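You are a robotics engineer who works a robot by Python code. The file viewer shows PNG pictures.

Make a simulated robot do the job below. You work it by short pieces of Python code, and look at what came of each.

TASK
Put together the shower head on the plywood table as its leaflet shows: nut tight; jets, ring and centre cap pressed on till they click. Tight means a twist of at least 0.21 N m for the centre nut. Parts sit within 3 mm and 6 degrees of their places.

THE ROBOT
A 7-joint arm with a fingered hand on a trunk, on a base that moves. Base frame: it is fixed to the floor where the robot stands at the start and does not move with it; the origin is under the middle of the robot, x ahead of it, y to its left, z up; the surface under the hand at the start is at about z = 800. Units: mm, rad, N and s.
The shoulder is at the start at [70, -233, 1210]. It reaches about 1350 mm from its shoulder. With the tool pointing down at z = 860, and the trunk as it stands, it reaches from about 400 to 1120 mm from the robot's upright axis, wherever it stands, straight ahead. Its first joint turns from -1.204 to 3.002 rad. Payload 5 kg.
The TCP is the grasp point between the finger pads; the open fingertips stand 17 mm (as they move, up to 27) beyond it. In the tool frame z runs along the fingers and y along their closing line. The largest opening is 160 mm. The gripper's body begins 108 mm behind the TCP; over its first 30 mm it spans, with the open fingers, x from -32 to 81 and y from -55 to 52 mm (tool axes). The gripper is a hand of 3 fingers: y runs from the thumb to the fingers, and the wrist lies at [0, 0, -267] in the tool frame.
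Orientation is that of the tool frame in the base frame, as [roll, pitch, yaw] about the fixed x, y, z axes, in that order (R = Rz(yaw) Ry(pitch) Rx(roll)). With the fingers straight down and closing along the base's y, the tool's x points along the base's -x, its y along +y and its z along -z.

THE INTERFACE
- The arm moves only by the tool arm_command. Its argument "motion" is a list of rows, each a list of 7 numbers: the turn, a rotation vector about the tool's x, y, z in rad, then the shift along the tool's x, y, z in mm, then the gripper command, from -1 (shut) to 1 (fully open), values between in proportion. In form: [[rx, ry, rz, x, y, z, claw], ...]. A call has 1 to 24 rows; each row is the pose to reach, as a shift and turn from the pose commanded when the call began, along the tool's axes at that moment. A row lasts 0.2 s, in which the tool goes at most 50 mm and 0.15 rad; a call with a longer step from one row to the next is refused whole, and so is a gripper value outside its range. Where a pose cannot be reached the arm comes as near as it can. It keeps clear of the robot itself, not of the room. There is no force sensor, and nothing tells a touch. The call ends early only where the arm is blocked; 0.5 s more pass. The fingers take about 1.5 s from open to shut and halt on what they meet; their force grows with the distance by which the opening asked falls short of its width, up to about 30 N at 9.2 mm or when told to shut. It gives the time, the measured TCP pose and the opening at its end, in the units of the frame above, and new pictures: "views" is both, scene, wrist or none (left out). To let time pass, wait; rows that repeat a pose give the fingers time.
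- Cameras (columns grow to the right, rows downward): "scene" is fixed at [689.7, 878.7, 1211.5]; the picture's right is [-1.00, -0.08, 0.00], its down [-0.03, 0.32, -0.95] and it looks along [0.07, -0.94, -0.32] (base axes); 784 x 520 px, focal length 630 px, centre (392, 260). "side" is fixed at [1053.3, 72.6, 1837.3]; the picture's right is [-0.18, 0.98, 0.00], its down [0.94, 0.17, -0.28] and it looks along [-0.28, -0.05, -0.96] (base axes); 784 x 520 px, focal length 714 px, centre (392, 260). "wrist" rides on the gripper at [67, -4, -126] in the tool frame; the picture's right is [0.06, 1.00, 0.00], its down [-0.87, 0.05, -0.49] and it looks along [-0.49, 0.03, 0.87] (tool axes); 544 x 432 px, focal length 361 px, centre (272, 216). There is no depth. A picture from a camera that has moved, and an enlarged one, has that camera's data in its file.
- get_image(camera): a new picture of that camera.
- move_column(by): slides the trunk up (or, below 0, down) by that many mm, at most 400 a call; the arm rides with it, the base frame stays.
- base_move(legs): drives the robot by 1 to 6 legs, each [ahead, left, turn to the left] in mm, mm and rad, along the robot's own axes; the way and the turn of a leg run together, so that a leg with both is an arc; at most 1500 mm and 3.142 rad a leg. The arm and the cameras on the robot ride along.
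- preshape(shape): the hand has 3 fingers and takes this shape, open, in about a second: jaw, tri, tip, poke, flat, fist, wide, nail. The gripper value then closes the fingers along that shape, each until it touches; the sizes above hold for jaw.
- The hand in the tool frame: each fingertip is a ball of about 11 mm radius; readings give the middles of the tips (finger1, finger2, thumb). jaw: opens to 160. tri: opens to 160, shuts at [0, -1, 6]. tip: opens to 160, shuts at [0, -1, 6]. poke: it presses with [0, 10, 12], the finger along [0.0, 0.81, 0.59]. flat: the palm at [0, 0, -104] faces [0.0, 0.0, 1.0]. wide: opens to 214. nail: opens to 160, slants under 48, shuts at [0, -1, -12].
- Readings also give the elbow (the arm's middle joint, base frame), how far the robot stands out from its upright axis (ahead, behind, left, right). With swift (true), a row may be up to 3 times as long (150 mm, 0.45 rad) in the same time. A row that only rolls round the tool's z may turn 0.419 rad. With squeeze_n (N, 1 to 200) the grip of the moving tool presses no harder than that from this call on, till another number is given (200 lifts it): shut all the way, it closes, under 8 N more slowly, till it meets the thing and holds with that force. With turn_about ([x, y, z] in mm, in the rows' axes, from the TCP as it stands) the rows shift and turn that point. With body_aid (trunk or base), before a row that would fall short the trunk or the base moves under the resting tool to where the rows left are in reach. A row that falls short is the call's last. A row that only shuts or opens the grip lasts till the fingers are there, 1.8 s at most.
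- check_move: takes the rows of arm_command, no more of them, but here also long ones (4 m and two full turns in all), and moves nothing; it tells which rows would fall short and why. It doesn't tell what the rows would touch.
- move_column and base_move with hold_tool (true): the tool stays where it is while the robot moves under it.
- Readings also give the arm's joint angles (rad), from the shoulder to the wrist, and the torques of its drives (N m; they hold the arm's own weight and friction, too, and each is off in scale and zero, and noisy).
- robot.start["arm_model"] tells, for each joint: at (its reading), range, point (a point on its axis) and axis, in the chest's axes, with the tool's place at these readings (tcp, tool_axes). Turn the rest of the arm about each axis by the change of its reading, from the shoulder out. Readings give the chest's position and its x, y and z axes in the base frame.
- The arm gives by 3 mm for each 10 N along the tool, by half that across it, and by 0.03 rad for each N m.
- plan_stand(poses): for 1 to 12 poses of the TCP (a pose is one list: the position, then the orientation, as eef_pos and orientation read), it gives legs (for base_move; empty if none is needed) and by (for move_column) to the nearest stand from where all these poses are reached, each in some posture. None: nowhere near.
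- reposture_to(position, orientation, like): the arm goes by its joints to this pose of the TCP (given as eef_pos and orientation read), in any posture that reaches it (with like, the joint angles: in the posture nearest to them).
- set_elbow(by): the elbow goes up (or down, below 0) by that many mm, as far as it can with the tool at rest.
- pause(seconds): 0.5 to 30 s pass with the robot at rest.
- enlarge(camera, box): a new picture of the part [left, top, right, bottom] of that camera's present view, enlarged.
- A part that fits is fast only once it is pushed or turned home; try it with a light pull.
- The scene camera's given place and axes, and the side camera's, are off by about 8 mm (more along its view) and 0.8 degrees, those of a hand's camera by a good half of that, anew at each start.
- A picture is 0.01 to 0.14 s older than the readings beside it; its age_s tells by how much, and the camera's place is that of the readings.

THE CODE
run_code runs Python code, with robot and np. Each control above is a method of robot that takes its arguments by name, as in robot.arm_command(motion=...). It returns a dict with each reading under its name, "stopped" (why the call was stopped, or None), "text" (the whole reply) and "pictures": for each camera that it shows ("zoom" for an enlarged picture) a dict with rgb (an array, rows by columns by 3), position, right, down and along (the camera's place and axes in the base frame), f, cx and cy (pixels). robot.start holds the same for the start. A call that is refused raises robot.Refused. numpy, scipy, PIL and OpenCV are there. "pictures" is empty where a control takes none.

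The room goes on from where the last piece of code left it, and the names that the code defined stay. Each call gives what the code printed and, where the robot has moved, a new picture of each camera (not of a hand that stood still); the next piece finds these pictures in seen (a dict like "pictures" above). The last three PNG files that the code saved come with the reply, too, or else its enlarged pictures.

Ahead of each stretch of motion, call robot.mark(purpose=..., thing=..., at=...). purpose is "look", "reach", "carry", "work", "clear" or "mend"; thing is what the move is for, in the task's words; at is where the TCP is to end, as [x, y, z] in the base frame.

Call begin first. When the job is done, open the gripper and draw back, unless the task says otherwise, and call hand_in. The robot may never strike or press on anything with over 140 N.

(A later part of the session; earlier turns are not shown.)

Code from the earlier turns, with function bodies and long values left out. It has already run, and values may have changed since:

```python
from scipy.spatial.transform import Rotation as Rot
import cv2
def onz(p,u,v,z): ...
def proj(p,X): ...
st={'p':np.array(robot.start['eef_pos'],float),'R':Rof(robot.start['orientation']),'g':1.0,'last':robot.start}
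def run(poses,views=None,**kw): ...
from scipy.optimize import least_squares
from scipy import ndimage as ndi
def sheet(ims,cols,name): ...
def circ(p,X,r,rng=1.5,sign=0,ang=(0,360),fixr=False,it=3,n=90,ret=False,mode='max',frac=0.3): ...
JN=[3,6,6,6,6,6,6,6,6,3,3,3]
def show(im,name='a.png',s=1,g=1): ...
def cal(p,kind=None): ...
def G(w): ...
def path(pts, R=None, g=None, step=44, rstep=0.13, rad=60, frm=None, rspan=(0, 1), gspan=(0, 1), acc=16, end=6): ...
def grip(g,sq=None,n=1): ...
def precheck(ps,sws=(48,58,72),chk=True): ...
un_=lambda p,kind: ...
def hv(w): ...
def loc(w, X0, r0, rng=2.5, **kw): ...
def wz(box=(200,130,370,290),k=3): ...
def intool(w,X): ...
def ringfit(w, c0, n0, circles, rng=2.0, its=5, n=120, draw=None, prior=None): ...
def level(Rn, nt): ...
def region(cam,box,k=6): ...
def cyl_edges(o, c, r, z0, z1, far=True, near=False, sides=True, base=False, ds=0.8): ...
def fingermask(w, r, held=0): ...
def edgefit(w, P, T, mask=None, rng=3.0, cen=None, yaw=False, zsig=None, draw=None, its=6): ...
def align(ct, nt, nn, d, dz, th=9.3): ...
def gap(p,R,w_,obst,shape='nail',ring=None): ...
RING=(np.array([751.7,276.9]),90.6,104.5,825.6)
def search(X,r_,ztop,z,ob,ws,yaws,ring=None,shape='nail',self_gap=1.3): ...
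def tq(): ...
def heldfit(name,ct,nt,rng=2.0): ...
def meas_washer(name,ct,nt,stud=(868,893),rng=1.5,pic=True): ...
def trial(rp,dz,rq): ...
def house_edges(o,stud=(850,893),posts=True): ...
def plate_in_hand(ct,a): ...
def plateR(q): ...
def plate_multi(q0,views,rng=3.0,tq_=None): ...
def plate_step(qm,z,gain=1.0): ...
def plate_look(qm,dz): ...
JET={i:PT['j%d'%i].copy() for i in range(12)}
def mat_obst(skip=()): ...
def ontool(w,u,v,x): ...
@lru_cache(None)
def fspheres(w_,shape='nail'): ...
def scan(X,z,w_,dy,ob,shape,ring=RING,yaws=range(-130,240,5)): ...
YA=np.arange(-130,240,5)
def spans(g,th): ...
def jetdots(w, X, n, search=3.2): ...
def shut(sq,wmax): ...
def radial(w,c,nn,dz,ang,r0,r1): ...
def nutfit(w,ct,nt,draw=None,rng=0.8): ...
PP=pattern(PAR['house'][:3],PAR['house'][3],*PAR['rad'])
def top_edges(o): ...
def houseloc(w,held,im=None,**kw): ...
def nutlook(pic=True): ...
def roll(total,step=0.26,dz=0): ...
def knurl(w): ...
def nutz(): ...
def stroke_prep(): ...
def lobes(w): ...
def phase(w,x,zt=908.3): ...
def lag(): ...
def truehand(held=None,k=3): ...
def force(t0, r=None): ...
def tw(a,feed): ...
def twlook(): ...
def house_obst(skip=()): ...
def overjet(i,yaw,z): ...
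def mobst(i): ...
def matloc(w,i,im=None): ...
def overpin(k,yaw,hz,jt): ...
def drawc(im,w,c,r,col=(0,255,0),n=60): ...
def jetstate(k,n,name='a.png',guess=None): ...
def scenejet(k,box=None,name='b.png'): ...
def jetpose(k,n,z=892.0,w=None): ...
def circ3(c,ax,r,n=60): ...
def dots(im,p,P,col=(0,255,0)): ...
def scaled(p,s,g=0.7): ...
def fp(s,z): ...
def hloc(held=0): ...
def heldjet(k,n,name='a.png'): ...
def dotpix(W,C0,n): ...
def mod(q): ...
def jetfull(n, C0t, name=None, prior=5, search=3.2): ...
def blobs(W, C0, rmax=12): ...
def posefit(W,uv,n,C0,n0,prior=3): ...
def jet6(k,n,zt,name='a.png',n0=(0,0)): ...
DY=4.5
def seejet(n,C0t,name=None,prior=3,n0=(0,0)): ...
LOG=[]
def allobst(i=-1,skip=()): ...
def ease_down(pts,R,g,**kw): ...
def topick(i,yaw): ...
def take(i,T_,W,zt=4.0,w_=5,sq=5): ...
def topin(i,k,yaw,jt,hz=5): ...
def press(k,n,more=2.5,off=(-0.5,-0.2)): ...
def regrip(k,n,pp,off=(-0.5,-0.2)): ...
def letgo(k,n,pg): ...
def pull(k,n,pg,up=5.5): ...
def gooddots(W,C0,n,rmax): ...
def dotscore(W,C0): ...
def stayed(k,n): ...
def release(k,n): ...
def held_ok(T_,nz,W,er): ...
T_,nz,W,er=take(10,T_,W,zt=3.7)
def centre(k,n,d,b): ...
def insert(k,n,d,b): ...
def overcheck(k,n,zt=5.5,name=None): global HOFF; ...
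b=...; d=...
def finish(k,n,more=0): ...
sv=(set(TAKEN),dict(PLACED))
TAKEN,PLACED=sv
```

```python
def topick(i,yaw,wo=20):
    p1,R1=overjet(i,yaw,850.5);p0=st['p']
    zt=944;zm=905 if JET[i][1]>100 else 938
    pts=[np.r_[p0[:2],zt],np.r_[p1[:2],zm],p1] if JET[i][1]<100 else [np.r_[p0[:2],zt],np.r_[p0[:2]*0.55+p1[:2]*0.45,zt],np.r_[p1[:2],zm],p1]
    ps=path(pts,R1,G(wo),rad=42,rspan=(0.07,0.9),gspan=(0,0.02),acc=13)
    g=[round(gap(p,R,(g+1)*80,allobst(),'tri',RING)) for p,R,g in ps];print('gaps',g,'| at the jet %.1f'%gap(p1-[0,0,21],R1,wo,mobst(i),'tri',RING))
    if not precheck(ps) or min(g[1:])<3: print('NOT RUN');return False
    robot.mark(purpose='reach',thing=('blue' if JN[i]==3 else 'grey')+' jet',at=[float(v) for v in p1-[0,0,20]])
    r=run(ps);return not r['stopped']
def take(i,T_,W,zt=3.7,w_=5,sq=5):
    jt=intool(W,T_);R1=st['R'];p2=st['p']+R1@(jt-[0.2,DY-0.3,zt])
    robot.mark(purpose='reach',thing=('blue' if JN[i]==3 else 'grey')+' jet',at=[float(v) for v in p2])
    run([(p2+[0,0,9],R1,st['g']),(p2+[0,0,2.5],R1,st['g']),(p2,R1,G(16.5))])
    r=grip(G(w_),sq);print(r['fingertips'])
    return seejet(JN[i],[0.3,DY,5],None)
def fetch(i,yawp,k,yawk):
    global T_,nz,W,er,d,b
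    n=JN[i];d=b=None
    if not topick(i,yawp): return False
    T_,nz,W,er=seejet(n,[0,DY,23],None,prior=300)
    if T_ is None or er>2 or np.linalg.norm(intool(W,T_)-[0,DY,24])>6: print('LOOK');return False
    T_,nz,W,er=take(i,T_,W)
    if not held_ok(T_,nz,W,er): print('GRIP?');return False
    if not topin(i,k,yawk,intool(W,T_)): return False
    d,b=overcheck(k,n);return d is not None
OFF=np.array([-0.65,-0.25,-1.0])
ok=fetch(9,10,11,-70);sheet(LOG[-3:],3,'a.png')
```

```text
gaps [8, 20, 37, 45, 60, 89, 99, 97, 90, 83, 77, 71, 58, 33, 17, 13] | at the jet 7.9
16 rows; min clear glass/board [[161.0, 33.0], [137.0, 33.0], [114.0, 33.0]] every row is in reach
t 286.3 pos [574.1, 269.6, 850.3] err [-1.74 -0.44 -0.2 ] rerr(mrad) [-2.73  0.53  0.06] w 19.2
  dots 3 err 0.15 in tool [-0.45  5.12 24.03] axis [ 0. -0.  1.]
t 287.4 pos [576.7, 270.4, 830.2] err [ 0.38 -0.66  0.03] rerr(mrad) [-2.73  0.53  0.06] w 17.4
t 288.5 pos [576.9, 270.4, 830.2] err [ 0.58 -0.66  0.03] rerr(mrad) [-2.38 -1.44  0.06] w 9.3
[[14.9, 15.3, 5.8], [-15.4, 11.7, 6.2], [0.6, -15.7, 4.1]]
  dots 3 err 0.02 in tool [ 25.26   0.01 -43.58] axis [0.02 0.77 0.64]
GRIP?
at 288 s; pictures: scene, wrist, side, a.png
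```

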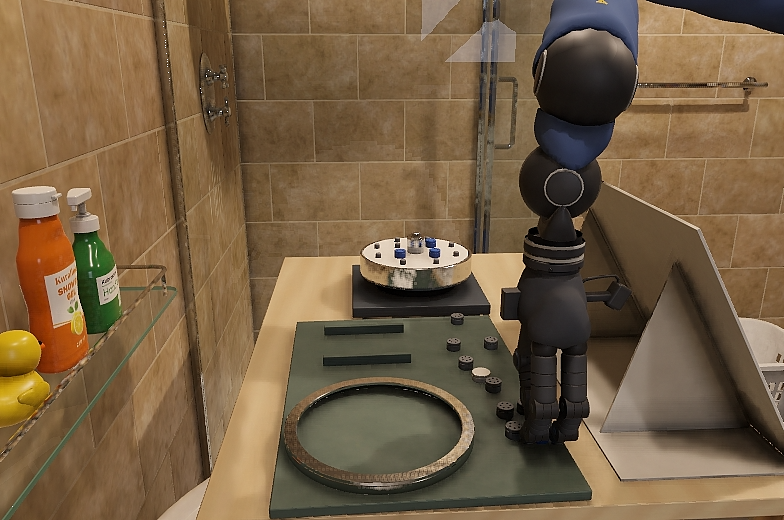

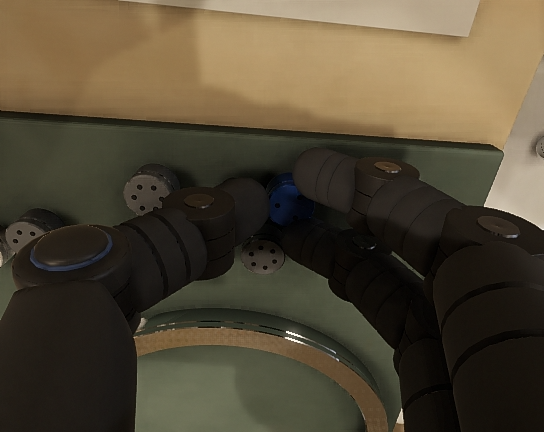

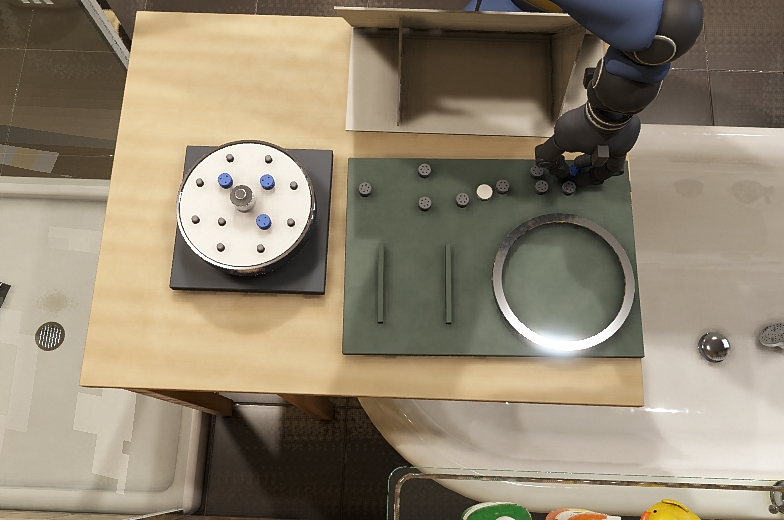

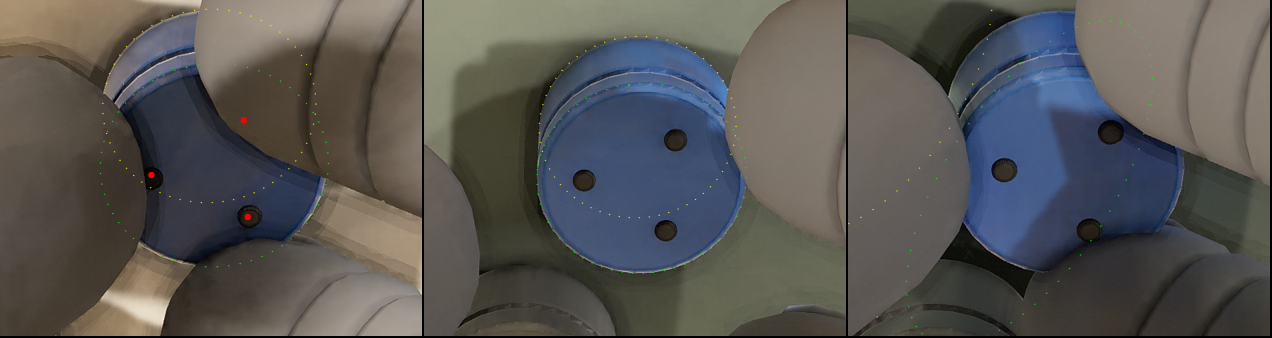

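```python
def seejet(n,C0t,name=None,prior=3,n0=(0,0),zsig=3.,search=4.):
    w0=cal(robot.get_image(camera='wrist')['pictures']['wrist'],'wrist');h,R=hv(w0);C0=h+R@np.asarray(C0t,float);u=proj(w0,C0[None])[0]
    W=scaled(cal(region('wrist',(u[0]-44,u[1]-38,u[0]+44,u[1]+32),6)),2,0.7);s0=dotscore(W,C0);s=np.clip(ndi.maximum_filter(s0,21),0,0.6)
    g=np.arange(-search,search+.01,0.25);best=(-1,)
    for ph in np.arange(0,2*np.pi/n,0.05):
        a=ph+np.arange(n)*2*np.pi/n
        P=np.stack(np.broadcast_arrays(C0[0]+g[:,None,None]+5.51*np.cos(a),C0[1]+g[None,:,None]+5.51*np.sin(a),C0[2]),-1);uv=proj(W,P)-0.5
        v=(ndi.map_coordinates(s,[uv[...,1],uv[...,0]],order=1)**2+0.2*ndi.map_coordinates(np.maximum(s0,0),[uv[...,1],uv[...,0]],order=1)**2).sum(-1);i,j=np.unravel_index(v.argmax(),v.shape)
        if v[i,j]>best[0]: best=(v[i,j],uv[i,j],a,C0+[g[i],g[j],0])
    U=[];A=[]
    for u,a_ in zip(best[1],best[2]):
        x0,y0=int(u[0])-18,int(u[1])-18;pt=s0[y0:y0+37,x0:x0+37];j=np.unravel_index(pt.argmax(),pt.shape)
        if pt[j]<0.22: continue
        c,r_,e=circ(W,onz(W,x0+j[1]+.5,y0+j[0]+.5,C0[2]),1.1,0.4,sign=1,mode='max',n=32)
        if abs(r_-1.12)<0.13 and e<0.07: U.append(proj(W,c[None])[0]);A.append(a_)
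    im=W['rgb'].copy();T_=nz=None;er=9
    if len(U)>=2:
        U=np.array(U);A=np.array(A)
        def mod(q):
            Rj=Rot.from_rotvec([q[3],q[4],0]).as_matrix();return q[:3]+(5.51*np.stack([np.cos(A+q[5]),np.sin(A+q[5]),0*A],1))@Rj.T,Rj
        q0=np.r_[best[3],-n0[1],n0[0],0];pr=max(prior,40) if len(U)==2 else prior
        o=least_squares(lambda q:np.r_[(proj(W,mod(q)[0])-U).ravel(),(q[3:5]-q0[3:5])*pr,(q[2]-q0[2])*(0.3/zsig if len(U)>2 else 2.)],q0,loss='soft_l1');q=o.x
        T_,nz,er=q[:3],mod(q)[1][:,2],abs(o.fun[:-3]).max()
        dots(im,W,circ3(T_-0.7*nz,nz,10));dots(im,W,circ3(T_-13*nz,nz,10),(255,255,0))
        for u in U: cv2.circle(im,(int(u[0]),int(u[1])),7,(255,0,0),-1)
        print('  dots',len(U),'err %.2f'%er,'in tool',intool(W,T_).round(2),'axis',nz.round(3))
    else: print('  only',len(U),'dots')
    LOG.append(cv2.resize(im,None,fx=0.4,fy=0.4,interpolation=cv2.INTER_AREA))
    if name: show(im,name,0.7)
    return T_,nz,W,er
T_,nz,W,er=seejet(3,[0.3,DY,5])
if held_ok(T_,nz,W,er) and topin(9,11,-70,intool(W,T_)): d,b=overcheck(11,3)
sheet(LOG[-2:],2,'a.png')
```

```text
dots 2 err 0.72 in tool [0.82 5.39 4.53] axis [-0.01  0.02  1.  ]
gaps [7, 23, 53, 66, 74, 82, 90, 97, 99, 85, 57, 43, 35, 14, 14, 12, 10, 8, 5] | at the pin 7.1
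19 rows; min clear glass/board [[159.0, 37.0], [138.0, 37.0], [118.0, 37.0]] every row is in reach
t 293.5 pos [765.0, -227.6, 911.5] err [-0.76 -0.91  1.19] rerr(mrad) [ 1.49 -1.15  2.14] w 8.1
[[14.7, 12.8, 5.9], [-15.4, 11.7, 6.2], [0.6, -15.7, 4.1]]
  dots 2 err 0.10 in tool [0.23 5.63 5.45] axis [0. 0. 1.]
  fit 0.033 172 top-pin [ 0.39 -1.6  18.23] foot-pin [ 0.37 -1.61  4.73] hand-cmd [-0.69 -1.39 -0.37]
at 293 s; pictures: scene, wrist, side, a.png
```

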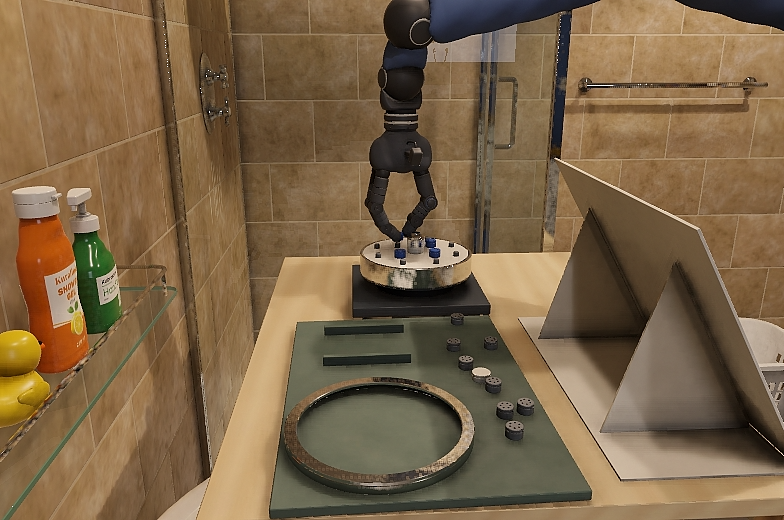

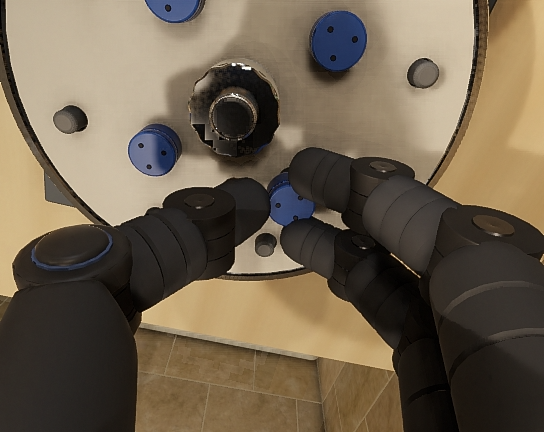

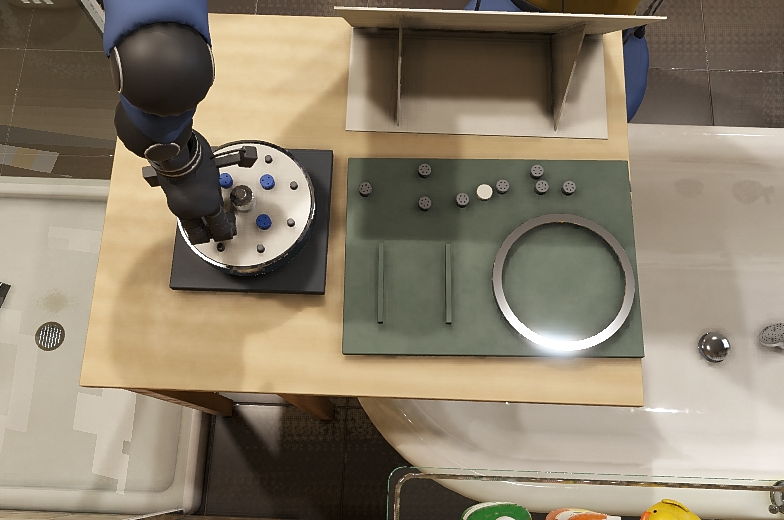

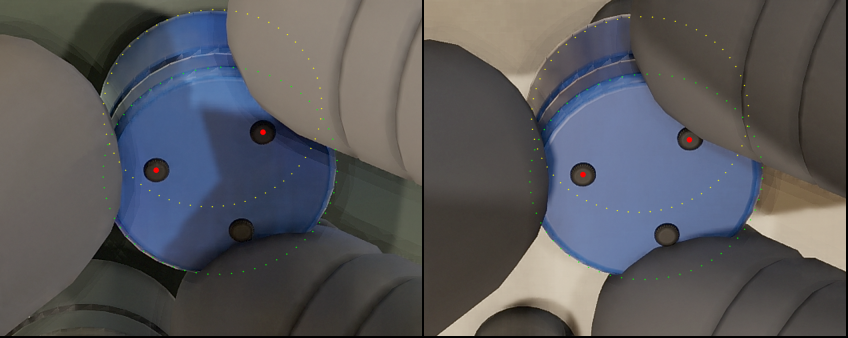

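```python
MOFF=np.array([-0.65,-0.25])
def insert(k,n,d,b):
    c=(d*0.4+b*0.6)[:2]+0.7*(MOFF-HOFF[:2]);p0=st['p'].copy();R_=st['R'];dn=b[2]+3.5+max(0.6,1.5-HOFF[2])
    m=3 if dn>7.5 else 2
    ps=[(p0-np.r_[c,dn*(j+1)/m],R_,st['g']) for j in range(m)]
    r=run(ps);print(r['fingertips']);return overcheck(k,n,4.5,None)
def finish(k,n,more=0):
    pp=press(k,n,more)
    if pp is None: return False
    pg,d=regrip(k,n,pp,off=(-0.2,-0.6))
    if d is None or abs(d[2]-5.1)>0.8: print('NOT SEATED?');return False
    z=pull(k,n,pg-[0,0,0.3])
    if z>1: print('CAME UP?');return False
    PLACED[k]=np.r_[PP[k][:2],891.4];print('DONE pin',k);return True
def seat(k,n):
    global d,b
    d,b=insert(k,n,d,b)
    if d is None or b[2]>-1.7 or np.linalg.norm(b[:2])>1.0 or np.linalg.norm(d[:2])>2.3: print('CHECK');return False
    return finish(k,n,more=0 if b[2]<-2.7 else 1.5)
ok=seat(11,3);sheet(LOG[-3:],3,'a.png')
```

```text
t 294.3 pos [764.5, -226.1, 902.7] err [-0.86 -0.22  2.48] rerr(mrad) [-0.05 -2.78  2.14] w 8.0
[[14.7, 12.8, 5.9], [-15.4, 11.7, 6.2], [-0.2, -13.9, 4.3]]
  dots 3 err 0.01 in tool [0.71 5.65 4.34] axis [-0.07 -0.03  1.  ]
  fit 0.035 164 top-pin [-0.62 -0.31 11.36] foot-pin [ 0.29  0.06 -2.1 ] hand-cmd [-1.15 -1.37  1.75]
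t 295.5 pos [764.0, -225.9, 900.4] err [-1.36 -0.02  1.68] rerr(mrad) [ 1.49 -1.15  2.14] w 15.8
t 297.0 pos [774.6, -222.8, 917.1] err [-1.43 -0.73  1.5 ] rerr(mrad) [ 1.49 -1.15  2.14] w 0.0
t 298.0 pos [775.4, -222.2, 907.7] err [-0.63 -0.13  8.1 ] rerr(mrad) [-0.39 -1.84  2.14] w 0.0
  pressed: hand [ 775.   -223.98  905.99] -cmd [-1.03 -1.91  6.39] F [-1.6  0.8 12. ] [[15.7, 5.5, 4.4], [-15.4, 4.2, 4.0], [0.9, -3.1, 0.8]]
t 299.4 pos [766.8, -226.1, 897.8] err [ 0.46 -1.01  2.4 ] rerr(mrad) [ 1.49 -1.15  2.14] w 17.4
  dots 3 err 0.00 in tool [1.4  4.08 5.1 ] axis [-0. -0.  1.]
  fit 0.020 156 top-pin [ 0.05 -0.09  5.04] foot-pin [ 0.08 -0.07 -8.46] hand-cmd [ 0.26 -2.04  1.02]
t 300.1 pos [766.4, -225.4, 898.0] err [ 0.06 -0.31  2.6 ] rerr(mrad) [-1.14  0.21  2.14] w 9.5
[[14.5, 14.5, 5.9], [-15.0, 13.9, 6.2], [-0.5, -14.4, 4.0]]
t 301.0 pos [766.0, -225.1, 901.6] err [-0.34 -0.01  1.  ] rerr(mrad) [ 1.49 -1.15  2.14] w 5.1
[[15.1, 11.8, 5.4], [-15.4, 12.6, 6.0], [0.2, -12.1, 4.2]] F [ 1.5 -1.6 -6.1]
  under pull: jet up by -0.2 [0.18 0.55 0.28] hand z 900.4, -cmd -0.2
DONE pin 11
at 301 s; pictures: scene, wrist, side, a.png
```

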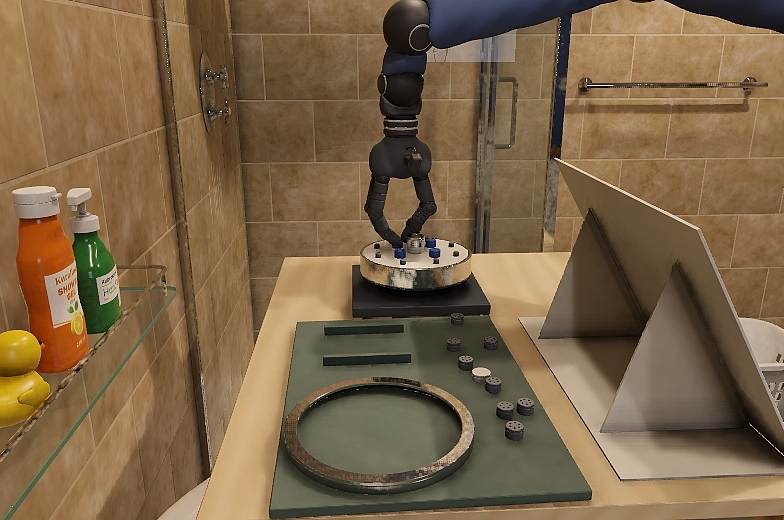

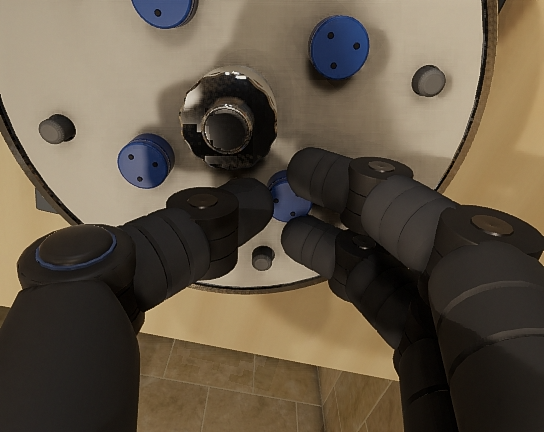

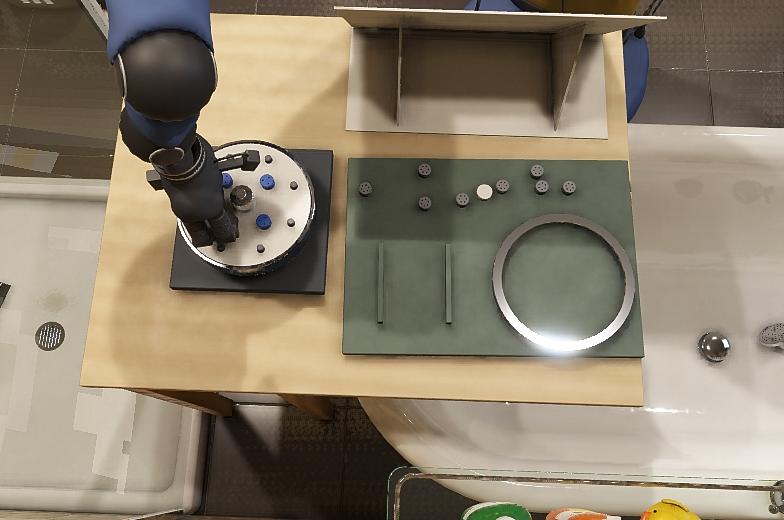

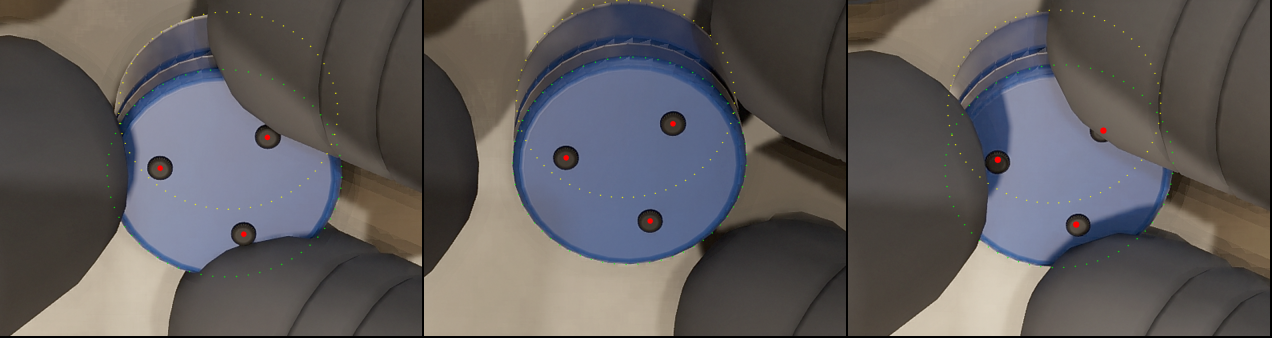

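```python
ok=fetch(1,-78,7,-95);sheet(LOG[-3:],3,'a.png')
```

```text
gaps [8, 10, 13, 24, 39, 44, 52, 50, 32, 17, 13] | at the jet 30.0
11 rows; min clear glass/board [[160.0, 69.0], [139.0, 69.0], [118.0, 69.0]] every row is in reach
t 304.0 pos [656.0, -39.9, 851.8] err [-0.95  0.27  1.3 ] rerr(mrad) [ 0.55 -2.53  4.76] w 20.0
  dots 6 err 0.15 in tool [ 1.17  6.04 25.01] axis [-0.  0.  1.]
t 305.0 pos [658.1, -38.0, 830.4] err [-0.45  0.83  1.21] rerr(mrad) [ 0.55 -2.53  4.76] w 18.5
t 305.9 pos [658.1, -38.0, 830.4] err [-0.45  0.83  1.21] rerr(mrad) [ 0.55 -2.53  4.76] w 11.3
[[15.3, 14.3, 6.6], [-15.1, 17.0, 6.6], [0.1, -16.2, 4.4]]
  dots 6 err 0.09 in tool [-0.39  3.88  4.42] axis [ 0.01 -0.01  1.  ]
gaps [33, 42, 51, 56, 44, 36, 21, 15, 27, 21, 12, 7, 5] | at the pin 13.7
13 rows; min clear glass/board [[142.0, 67.0], [122.0, 67.0], [101.0, 67.0]] every row is in reach
t 308.9 pos [711.4, -271.5, 910.1] err [-2.76 -1.9  -0.1 ] rerr(mrad) [2.13 1.42 5.47] w 10.7
[[15.4, 13.3, 5.2], [-15.1, 17.0, 6.6], [0.1, -16.2, 4.4]]
  dots 6 err 0.20 in tool [-0.4   4.18  4.62] axis [ 0.01 -0.03  1.  ]
  fit 0.004 123 top-pin [-1.71 -2.84 17.47] foot-pin [-1.78 -2.39  3.97] hand-cmd [-2.65 -3.07 -1.82]
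at 309 s; pictures: scene, wrist, side, a.png
```

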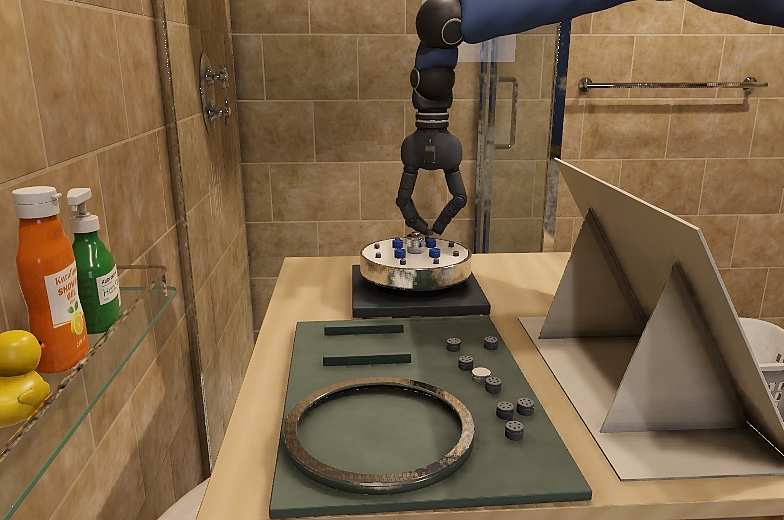

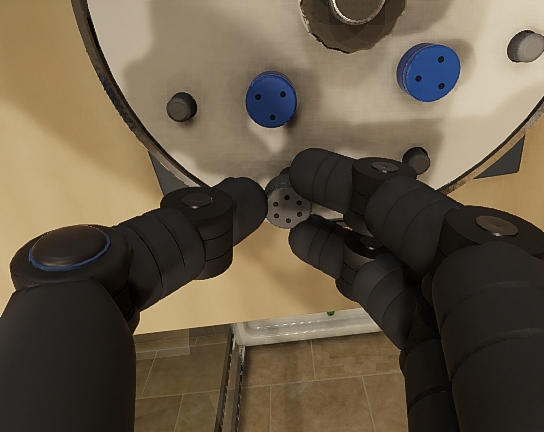

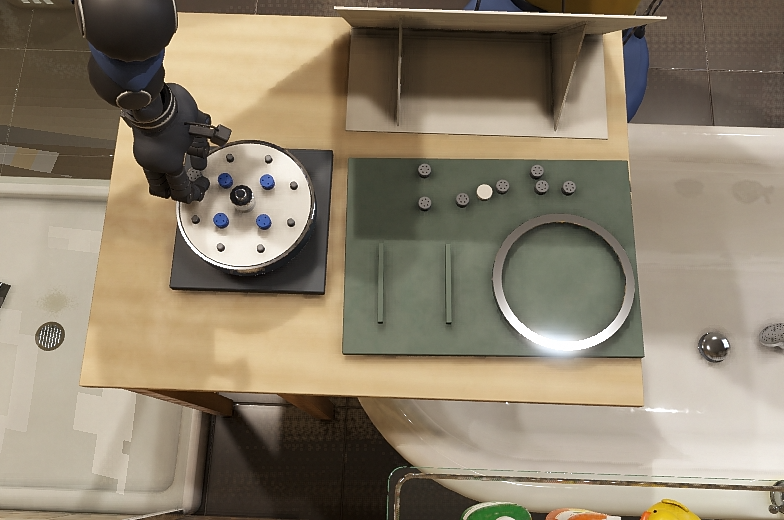

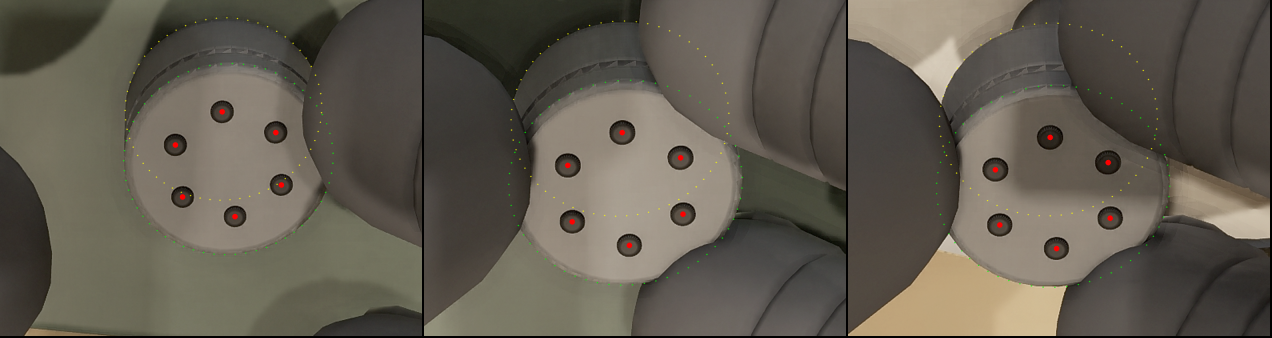

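```python
def moff():
    yaw=np.degrees(np.arctan2(-st['R'][1,0],-st['R'][0,0]));return np.array([-0.7,np.interp(yaw,[-90,-60,0,90],[-1.7,-1.4,-0.5,-0.1])])
def centre(k,n,d,b):
    c=(d*0.4+b*0.6)[:2]+0.45*(moff()-HOFF[:2]);p0=st['p'].copy();dn=b[2]+max(0,0.5*(1-HOFF[2]))-0.2
    run([(p0-np.r_[c,dn*0.5],st['R'],st['g']),(p0-np.r_[c,dn],st['R'],st['g'])]);return overcheck(k,n,5,None)
def insert(k,n,d,b):
    c=(d*0.4+b*0.6)[:2]+0.55*(moff()-HOFF[:2]);p0=st['p'].copy();R_=st['R'];dn=b[2]+3.8+max(0.6,1.6-HOFF[2])
    m=3 if dn>7.5 else 2
    ps=[(p0-np.r_[c,dn*(j+1)/m],R_,st['g']) for j in range(m)]
    r=run(ps);print(r['fingertips']);return overcheck(k,n,4.5,None)
def finish(k,n,more=0):
    o=0.5*(moff()+HOFF[:2]);pp=press(k,n,more,off=o)
    if pp is None: return False
    pg,d=regrip(k,n,pp,off=o+[0.6,-0.4])
    if d is None or abs(d[2]-5.1)>0.8: print('NOT SEATED?');return False
    z=pull(k,n,pg-[0,0,0.3])
    if z>1: print('CAME UP?');return False
    PLACED[k]=np.r_[PP[k][:2],891.4];print('DONE pin',k);return True
def seat(k,n):
    global d,b
    if np.linalg.norm(HOFF[:2]-moff())>1.5 and b[2]>2:
        d,b=centre(k,n,d,b)
        if d is None: return False
    d,b=insert(k,n,d,b)
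    if d is None or b[2]>-1.7 or np.linalg.norm(b[:2])>1.0 or np.linalg.norm(d[:2])>2.3: print('CHECK');return False
    return finish(k,n,more=0 if b[2]<-2.7 else 1.5)
ok=seat(7,6);sheet(LOG[-3:],3,'a.png')
```

```text
t 309.6 pos [713.5, -269.1, 906.8] err [-1.53 -1.45  1.78] rerr(mrad) [ 1.94 -0.76  5.47] w 10.6
  dots 6 err 0.13 in tool [-0.36  4.22  4.73] axis [-0.03  0.02  1.  ]
  fit 0.013 110 top-pin [-0.38  0.14 13.23] foot-pin [ 0.03 -0.07 -0.26] hand-cmd [-2.25 -2.09 -0.78]
t 310.5 pos [713.4, -268.6, 902.1] err [-0.91 -0.73  3.  ] rerr(mrad) [-1.22 -2.5   3.47] w 10.8
[[15.4, 13.3, 5.2], [-15.1, 17.0, 6.6], [0.1, -16.2, 4.4]]
  dots 6 err 0.12 in tool [-0.38  4.33  3.6 ] axis [0.02 0.03 1.  ]
  fit 0.028 111 top-pin [ 0.35  0.27 10.79] foot-pin [ 0.03 -0.07 -2.7 ] hand-cmd [-0.91 -1.69  1.58]
t 311.5 pos [714.5, -269.7, 897.7] err [ 0.19 -1.83  0.1 ] rerr(mrad) [0.14 1.59 2.47] w 16.1
t 312.9 pos [724.1, -269.6, 915.8] err [-0.02 -0.2   0.2 ] rerr(mrad) [0.14 1.59 2.47] w 0.1
t 313.9 pos [722.6, -269.8, 907.3] err [-1.52 -0.4   7.7 ] rerr(mrad) [0.05 0.59 1.47] w 0.1
  pressed: hand [ 722.01 -270.9   906.38] -cmd [-2.11 -1.5   6.78] F [-2.5 -1.4 12.5] [[15.1, 3.7, 4.5], [-15.0, 4.1, 5.0], [-0.3, -3.0, 1.9]]
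t 315.6 pos [712.9, -267.1, 897.5] err [-0.66  1.03  2.1 ] rerr(mrad) [1.05 0.5  1.47] w 18.2
  dots 6 err 0.28 in tool [-1.3   5.82  4.9 ] axis [0. 0. 1.]
  fit 0.031 102 top-pin [ 0.03 -0.09  5.07] foot-pin [ 0.   -0.12 -8.43] hand-cmd [-1.88 -0.77  0.86]
t 316.3 pos [710.8, -268.4, 897.7] err [-2.76 -0.27  2.3 ] rerr(mrad) [1.22 2.5  1.47] w 10.0
[[15.8, 14.0, 6.1], [-14.5, 15.0, 6.6], [-0.1, -15.1, 3.9]]
t 317.0 pos [711.2, -267.4, 902.2] err [-2.36  0.73  1.6 ] rerr(mrad) [1.05 0.5  1.47] w 7.2
[[15.0, 12.3, 4.9], [-14.5, 15.0, 6.6], [0.0, -11.6, 4.6]] F [ 1.  -0.9 -5.9]
  under pull: jet up by 0.1 [0.38 0.36 0.57 0.68 0.17 0.13] hand z 899.7, -cmd -0.9
DONE pin 7
at 318 s; pictures: scene, wrist, side, a.png
```

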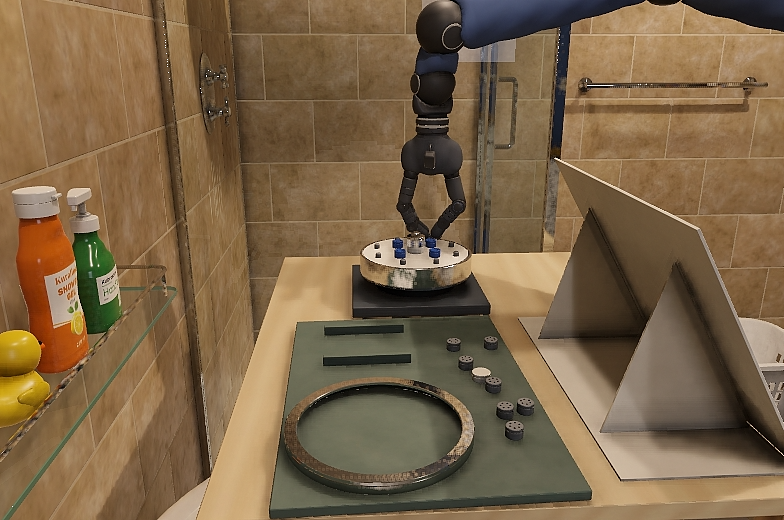

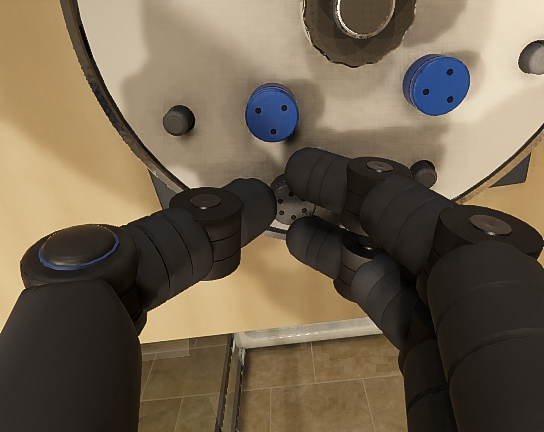

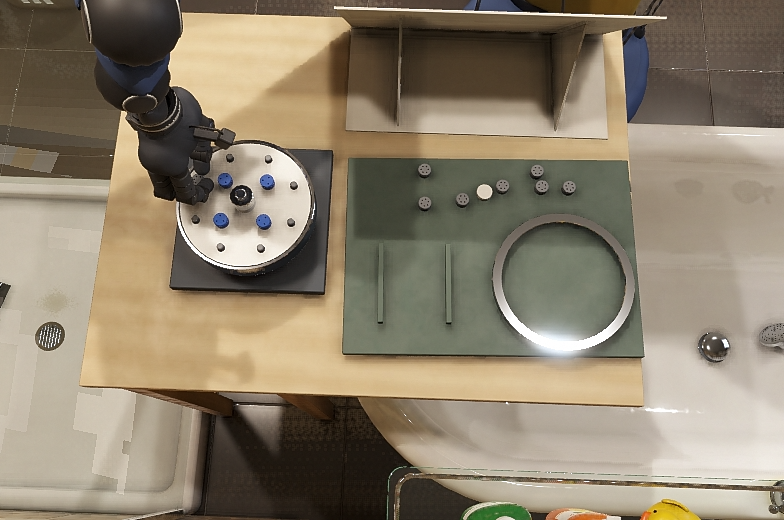

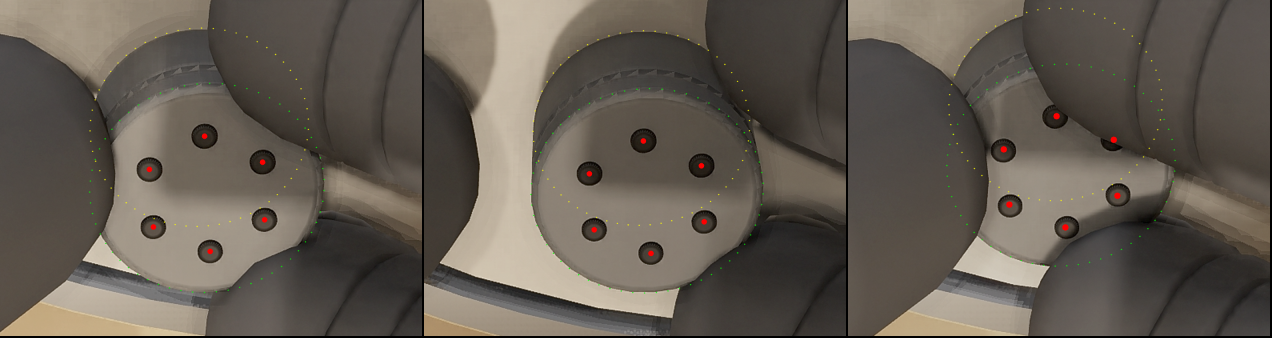

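```python
def dojet(i,yawp,k,yawk):
    global OFF
    OFF=np.array([-0.9,np.interp(yawk,[-90,-60,0,90],[-2.1,-1.6,-1.0,-0.4]),-1.0])
    n0=len(LOG);ok=fetch(i,yawp,k,yawk) and seat(k,JN[i]);sheet(LOG[n0:],3,'a.png');return ok
ok=dojet(3,-47,6,-97)
```

```text
gaps [8, 25, 12, 12, 35, 45, 57, 91, 94, 64, 34, 17, 13] | at the jet 13.3
13 rows; min clear glass/board [[143.0, 81.0], [123.0, 81.0], [102.0, 81.0]] every row is in reach
t 322.4 pos [663.1, 54.2, 851.6] err [-1.48  2.06  1.1 ] rerr(mrad) [-3.96 -0.14 -4.29] w 19.7
  dots 6 err 0.14 in tool [-0.41  5.7  26.27] axis [ 0. -0.  1.]
t 323.4 pos [666.1, 51.7, 829.6] err [ 0.01 -1.02  1.67] rerr(mrad) [-6.79 -0.04 -4.3 ] w 18.0
t 324.1 pos [667.0, 52.6, 831.2] err [ 0.91 -0.12  3.27] rerr(mrad) [-1.8  -2.48 -4.29] w 13.3
[[15.3, 16.8, 6.4], [-14.2, 16.1, 6.0], [0.1, -16.4, 4.0]]
  dots 6 err 0.13 in tool [1.24 4.09 4.31] axis [0.02 0.01 1.  ]
gaps [21, 31, 60, 89, 67, 46, 41, 31, 12, 16, 29, 20, 12, 7, 5] | at the pin 11.4
15 rows; min clear glass/board [[148.0, 79.0], [134.0, 79.0], [116.0, 79.0]] every row is in reach
t 327.8 pos [769.9, -258.9, 911.2] err [-0.22  1.95  1.11] rerr(mrad) [-0.43 -3.57  5.38] w 9.0
[[15.0, 15.9, 7.7], [-15.2, 15.1, 5.7], [0.6, -15.9, 4.3]]
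  dots 6 err 0.19 in tool [1.19 4.61 4.98] axis [-0.    0.02  1.  ]
  fit 0.026 114 top-pin [-0.16  1.29 18.67] foot-pin [-0.12  0.97  5.17] hand-cmd [-1.58 -0.71 -0.18]
t 328.9 pos [768.5, -262.0, 901.5] err [-1.27 -0.6   2.16] rerr(mrad) [-0.67 -5.55  5.38] w 10.7
[[15.2, 15.5, 6.3], [-15.2, 15.1, 5.7], [-0.4, -15.2, 4.7]]
  dots 6 err 0.18 in tool [0.98 4.25 4.24] axis [-0.09  0.04  0.99]
  fit 0.012 113 top-pin [-1.18  0.53 10.27] foot-pin [ 0.03 -0.07 -3.16] hand-cmd [-1.87 -0.77  1.44]
t 329.8 pos [767.7, -260.1, 899.3] err [-2.07  1.3  -0.04] rerr(mrad) [-0.43 -3.57  5.38] w 15.7
t 331.3 pos [778.4, -263.0, 916.6] err [-2.26 -1.29  1.  ] rerr(mrad) [-0.43 -3.57  5.38] w 0.3
t 332.3 pos [778.2, -263.1, 907.0] err [-2.46 -1.39  7.4 ] rerr(mrad) [-2.65 -5.31  5.38] w 0.3
  pressed: hand [ 779.03 -263.57  906.09] -cmd [-1.63 -1.85  6.49] F [-2.5 -2.1 14.1] [[14.6, 5.9, 4.8], [-15.0, 5.1, 4.6], [-0.1, -1.7, 1.4]]
t 333.8 pos [768.5, -261.2, 898.2] err [-1.64 -1.11  2.8 ] rerr(mrad) [-0.43 -3.57  5.38] w 17.5
  dots 6 err 0.09 in tool [0.29 4.59 5.02] axis [ 0. -0.  1.]
  fit 0.021 114 top-pin [-0.02 -0.08  5.11] foot-pin [-0.05 -0.08 -8.39] hand-cmd [-1.32 -1.96  1.02]
t 334.5 pos [768.6, -261.3, 897.8] err [-1.54 -1.21  2.4 ] rerr(mrad) [-0.43 -3.57  5.38] w 8.8
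[[14.2, 14.1, 6.4], [-13.8, 13.7, 6.1], [-0.3, -15.8, 4.1]]
t 335.4 pos [771.1, -260.8, 902.9] err [ 0.96 -0.71  2.3 ] rerr(mrad) [-0.43 -3.57  5.38] w 6.1
[[14.9, 10.6, 4.5], [-15.4, 11.8, 6.2], [-0.2, -12.2, 3.5]] F [ 1.  -0.9 -2.2]
  under pull: jet up by 0.1 [0.   0.25 0.   0.1  0.69 0.45] hand z 900.8, -cmd 0.2
DONE pin 6
at 335 s; pictures: scene, wrist, side, a.png
```

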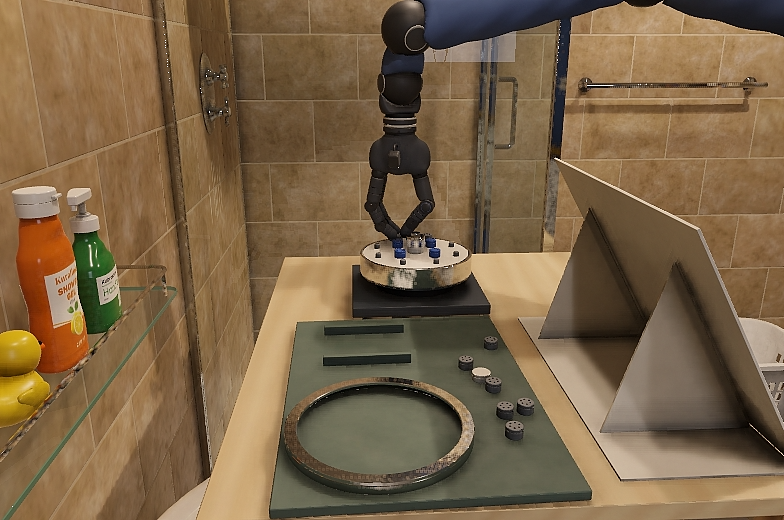

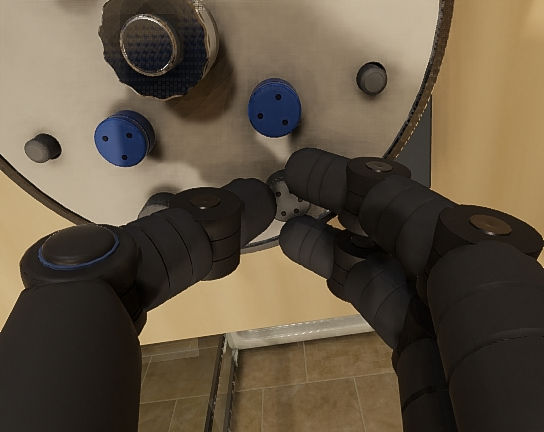

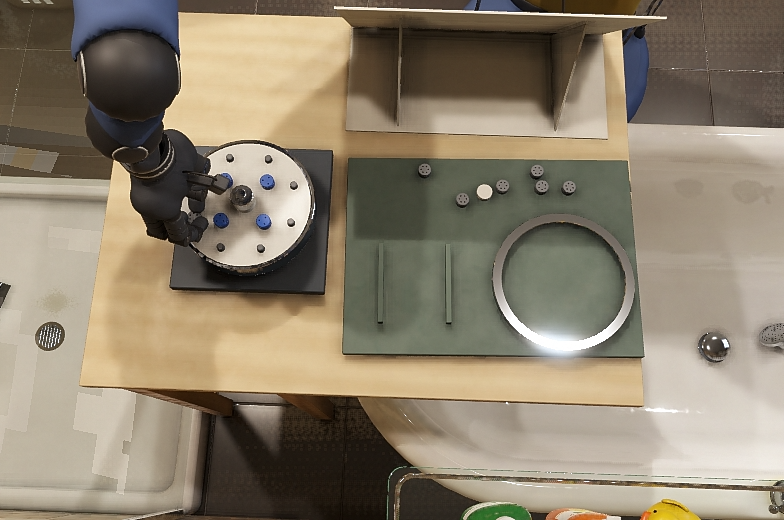

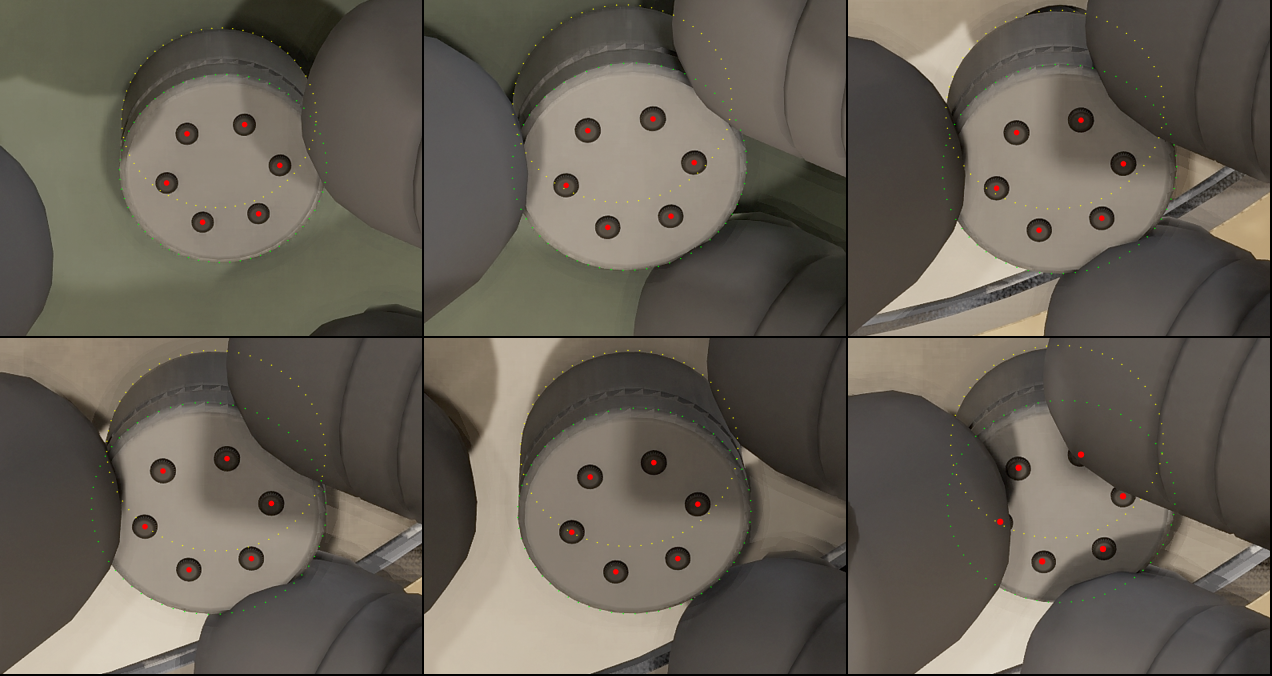

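```python
for i in (2,4,5,6,7,8): print('grey',i,spans(scan(JET[i],829.5,20,DY,mobst(i),'tri'),7))
ok=dojet(4,-78,2,-65)
```

```text
grey 2 -130..235(49@220)
grey 4 -90..-70(12@-80) 130..155(12@145)
grey 5 -40..-40(7@-40) 95..95(7@95)
grey 6 45..45(7@45) 180..180(8@180)
grey 7 
grey 8 55..75(11@60)
gaps [9, 27, 15, 20, 33, 41, 47, 71, 89, 76, 59, 34, 17, 13] | at the jet 11.5
14 rows; min clear glass/board [[149.0, 97.0], [135.0, 97.0], [116.0, 97.0]] every row is in reach
t 338.9 pos [646.2, 107.4, 850.9] err [-1.09 -2.65  0.4 ] rerr(mrad) [-1.83 -1.    4.76] w 21.7
  dots 6 err 0.99 in tool [ 2.09  7.26 25.81] axis [-0.  0.  1.]
t 340.0 pos [648.8, 111.3, 830.1] err [-1.08 -1.23  1.71] rerr(mrad) [-1.83 -1.    2.76] w 18.8
t 345.4 pos [647.7, 111.3, 830.9] err [-2.18 -1.23  2.51] rerr(mrad) [-1.83 -1.    4.76] w 16.9
[[15.4, 19.1, 6.7], [-15.7, 18.7, 5.6], [-0.3, -19.7, 5.2]]
  dots 6 err 0.15 in tool [0.04 3.33 4.95] axis [0. 0. 1.]
GRIP?
at 345 s; pictures: scene, wrist, side, a.png
```

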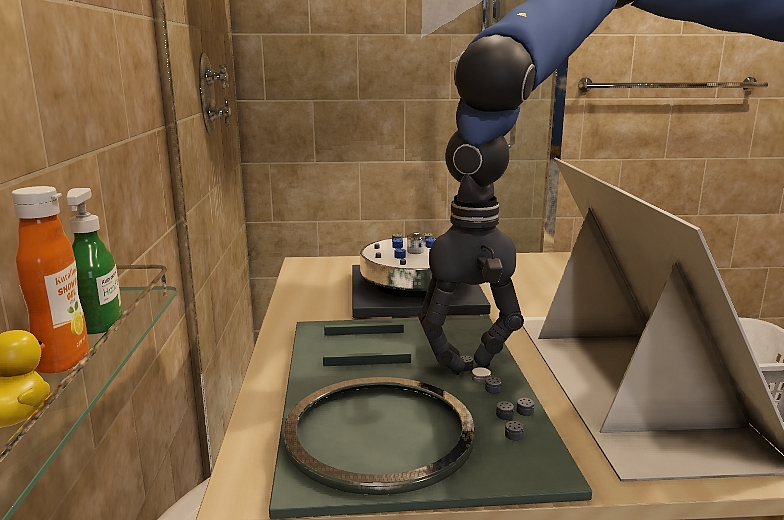

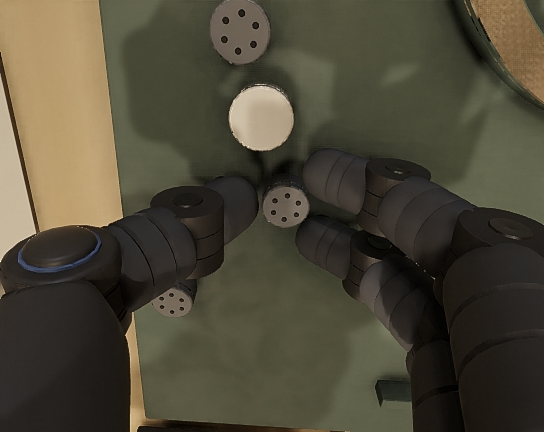

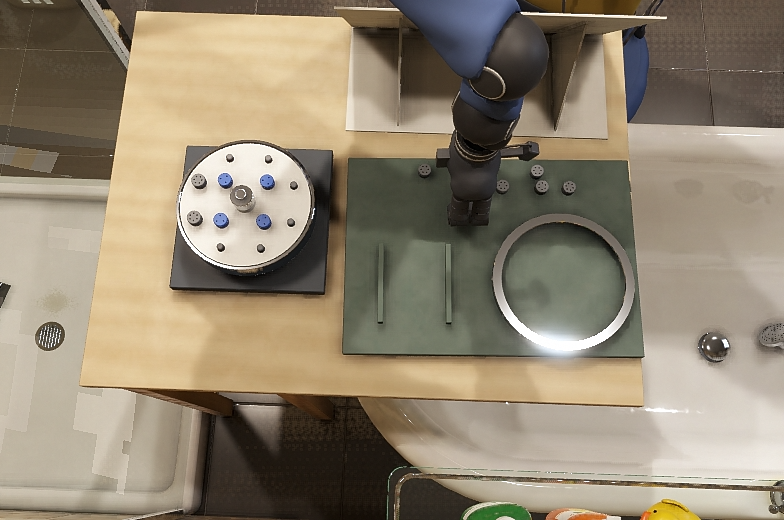

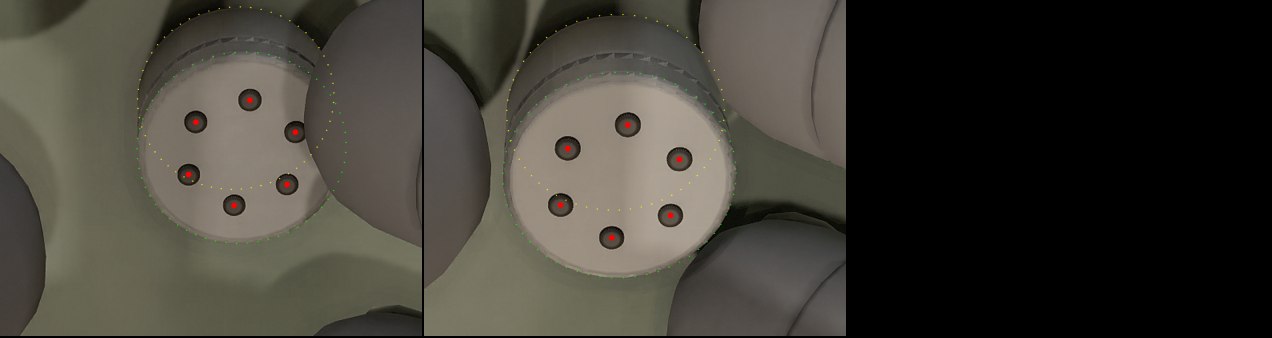

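```python
robot.mark(purpose='reach',thing='grey jet',at=[float(v) for v in st['p']+[0,0,1.5]])
r=run([(st['p']+[0,0,1.6],st['R'],G(5))]*2,squeeze_n=5);print(r['fingertips'])
T_,nz,W,er=seejet(6,[0.3,DY,5],'a.png');print(held_ok(T_,nz,W,er))
```

```text
t 346.6 pos [648.1, 111.2, 831.1] err [-1.78 -1.33  1.11] rerr(mrad) [-1.83 -1.    2.76] w 17.2
[[15.4, 19.1, 6.7], [-15.7, 18.7, 5.6], [-0.3, -19.7, 5.2]]
  dots 6 err 0.19 in tool [0.15 2.96 5.21] axis [0. 0. 1.]
False
at 347 s; pictures: scene, wrist, side, a.png
```

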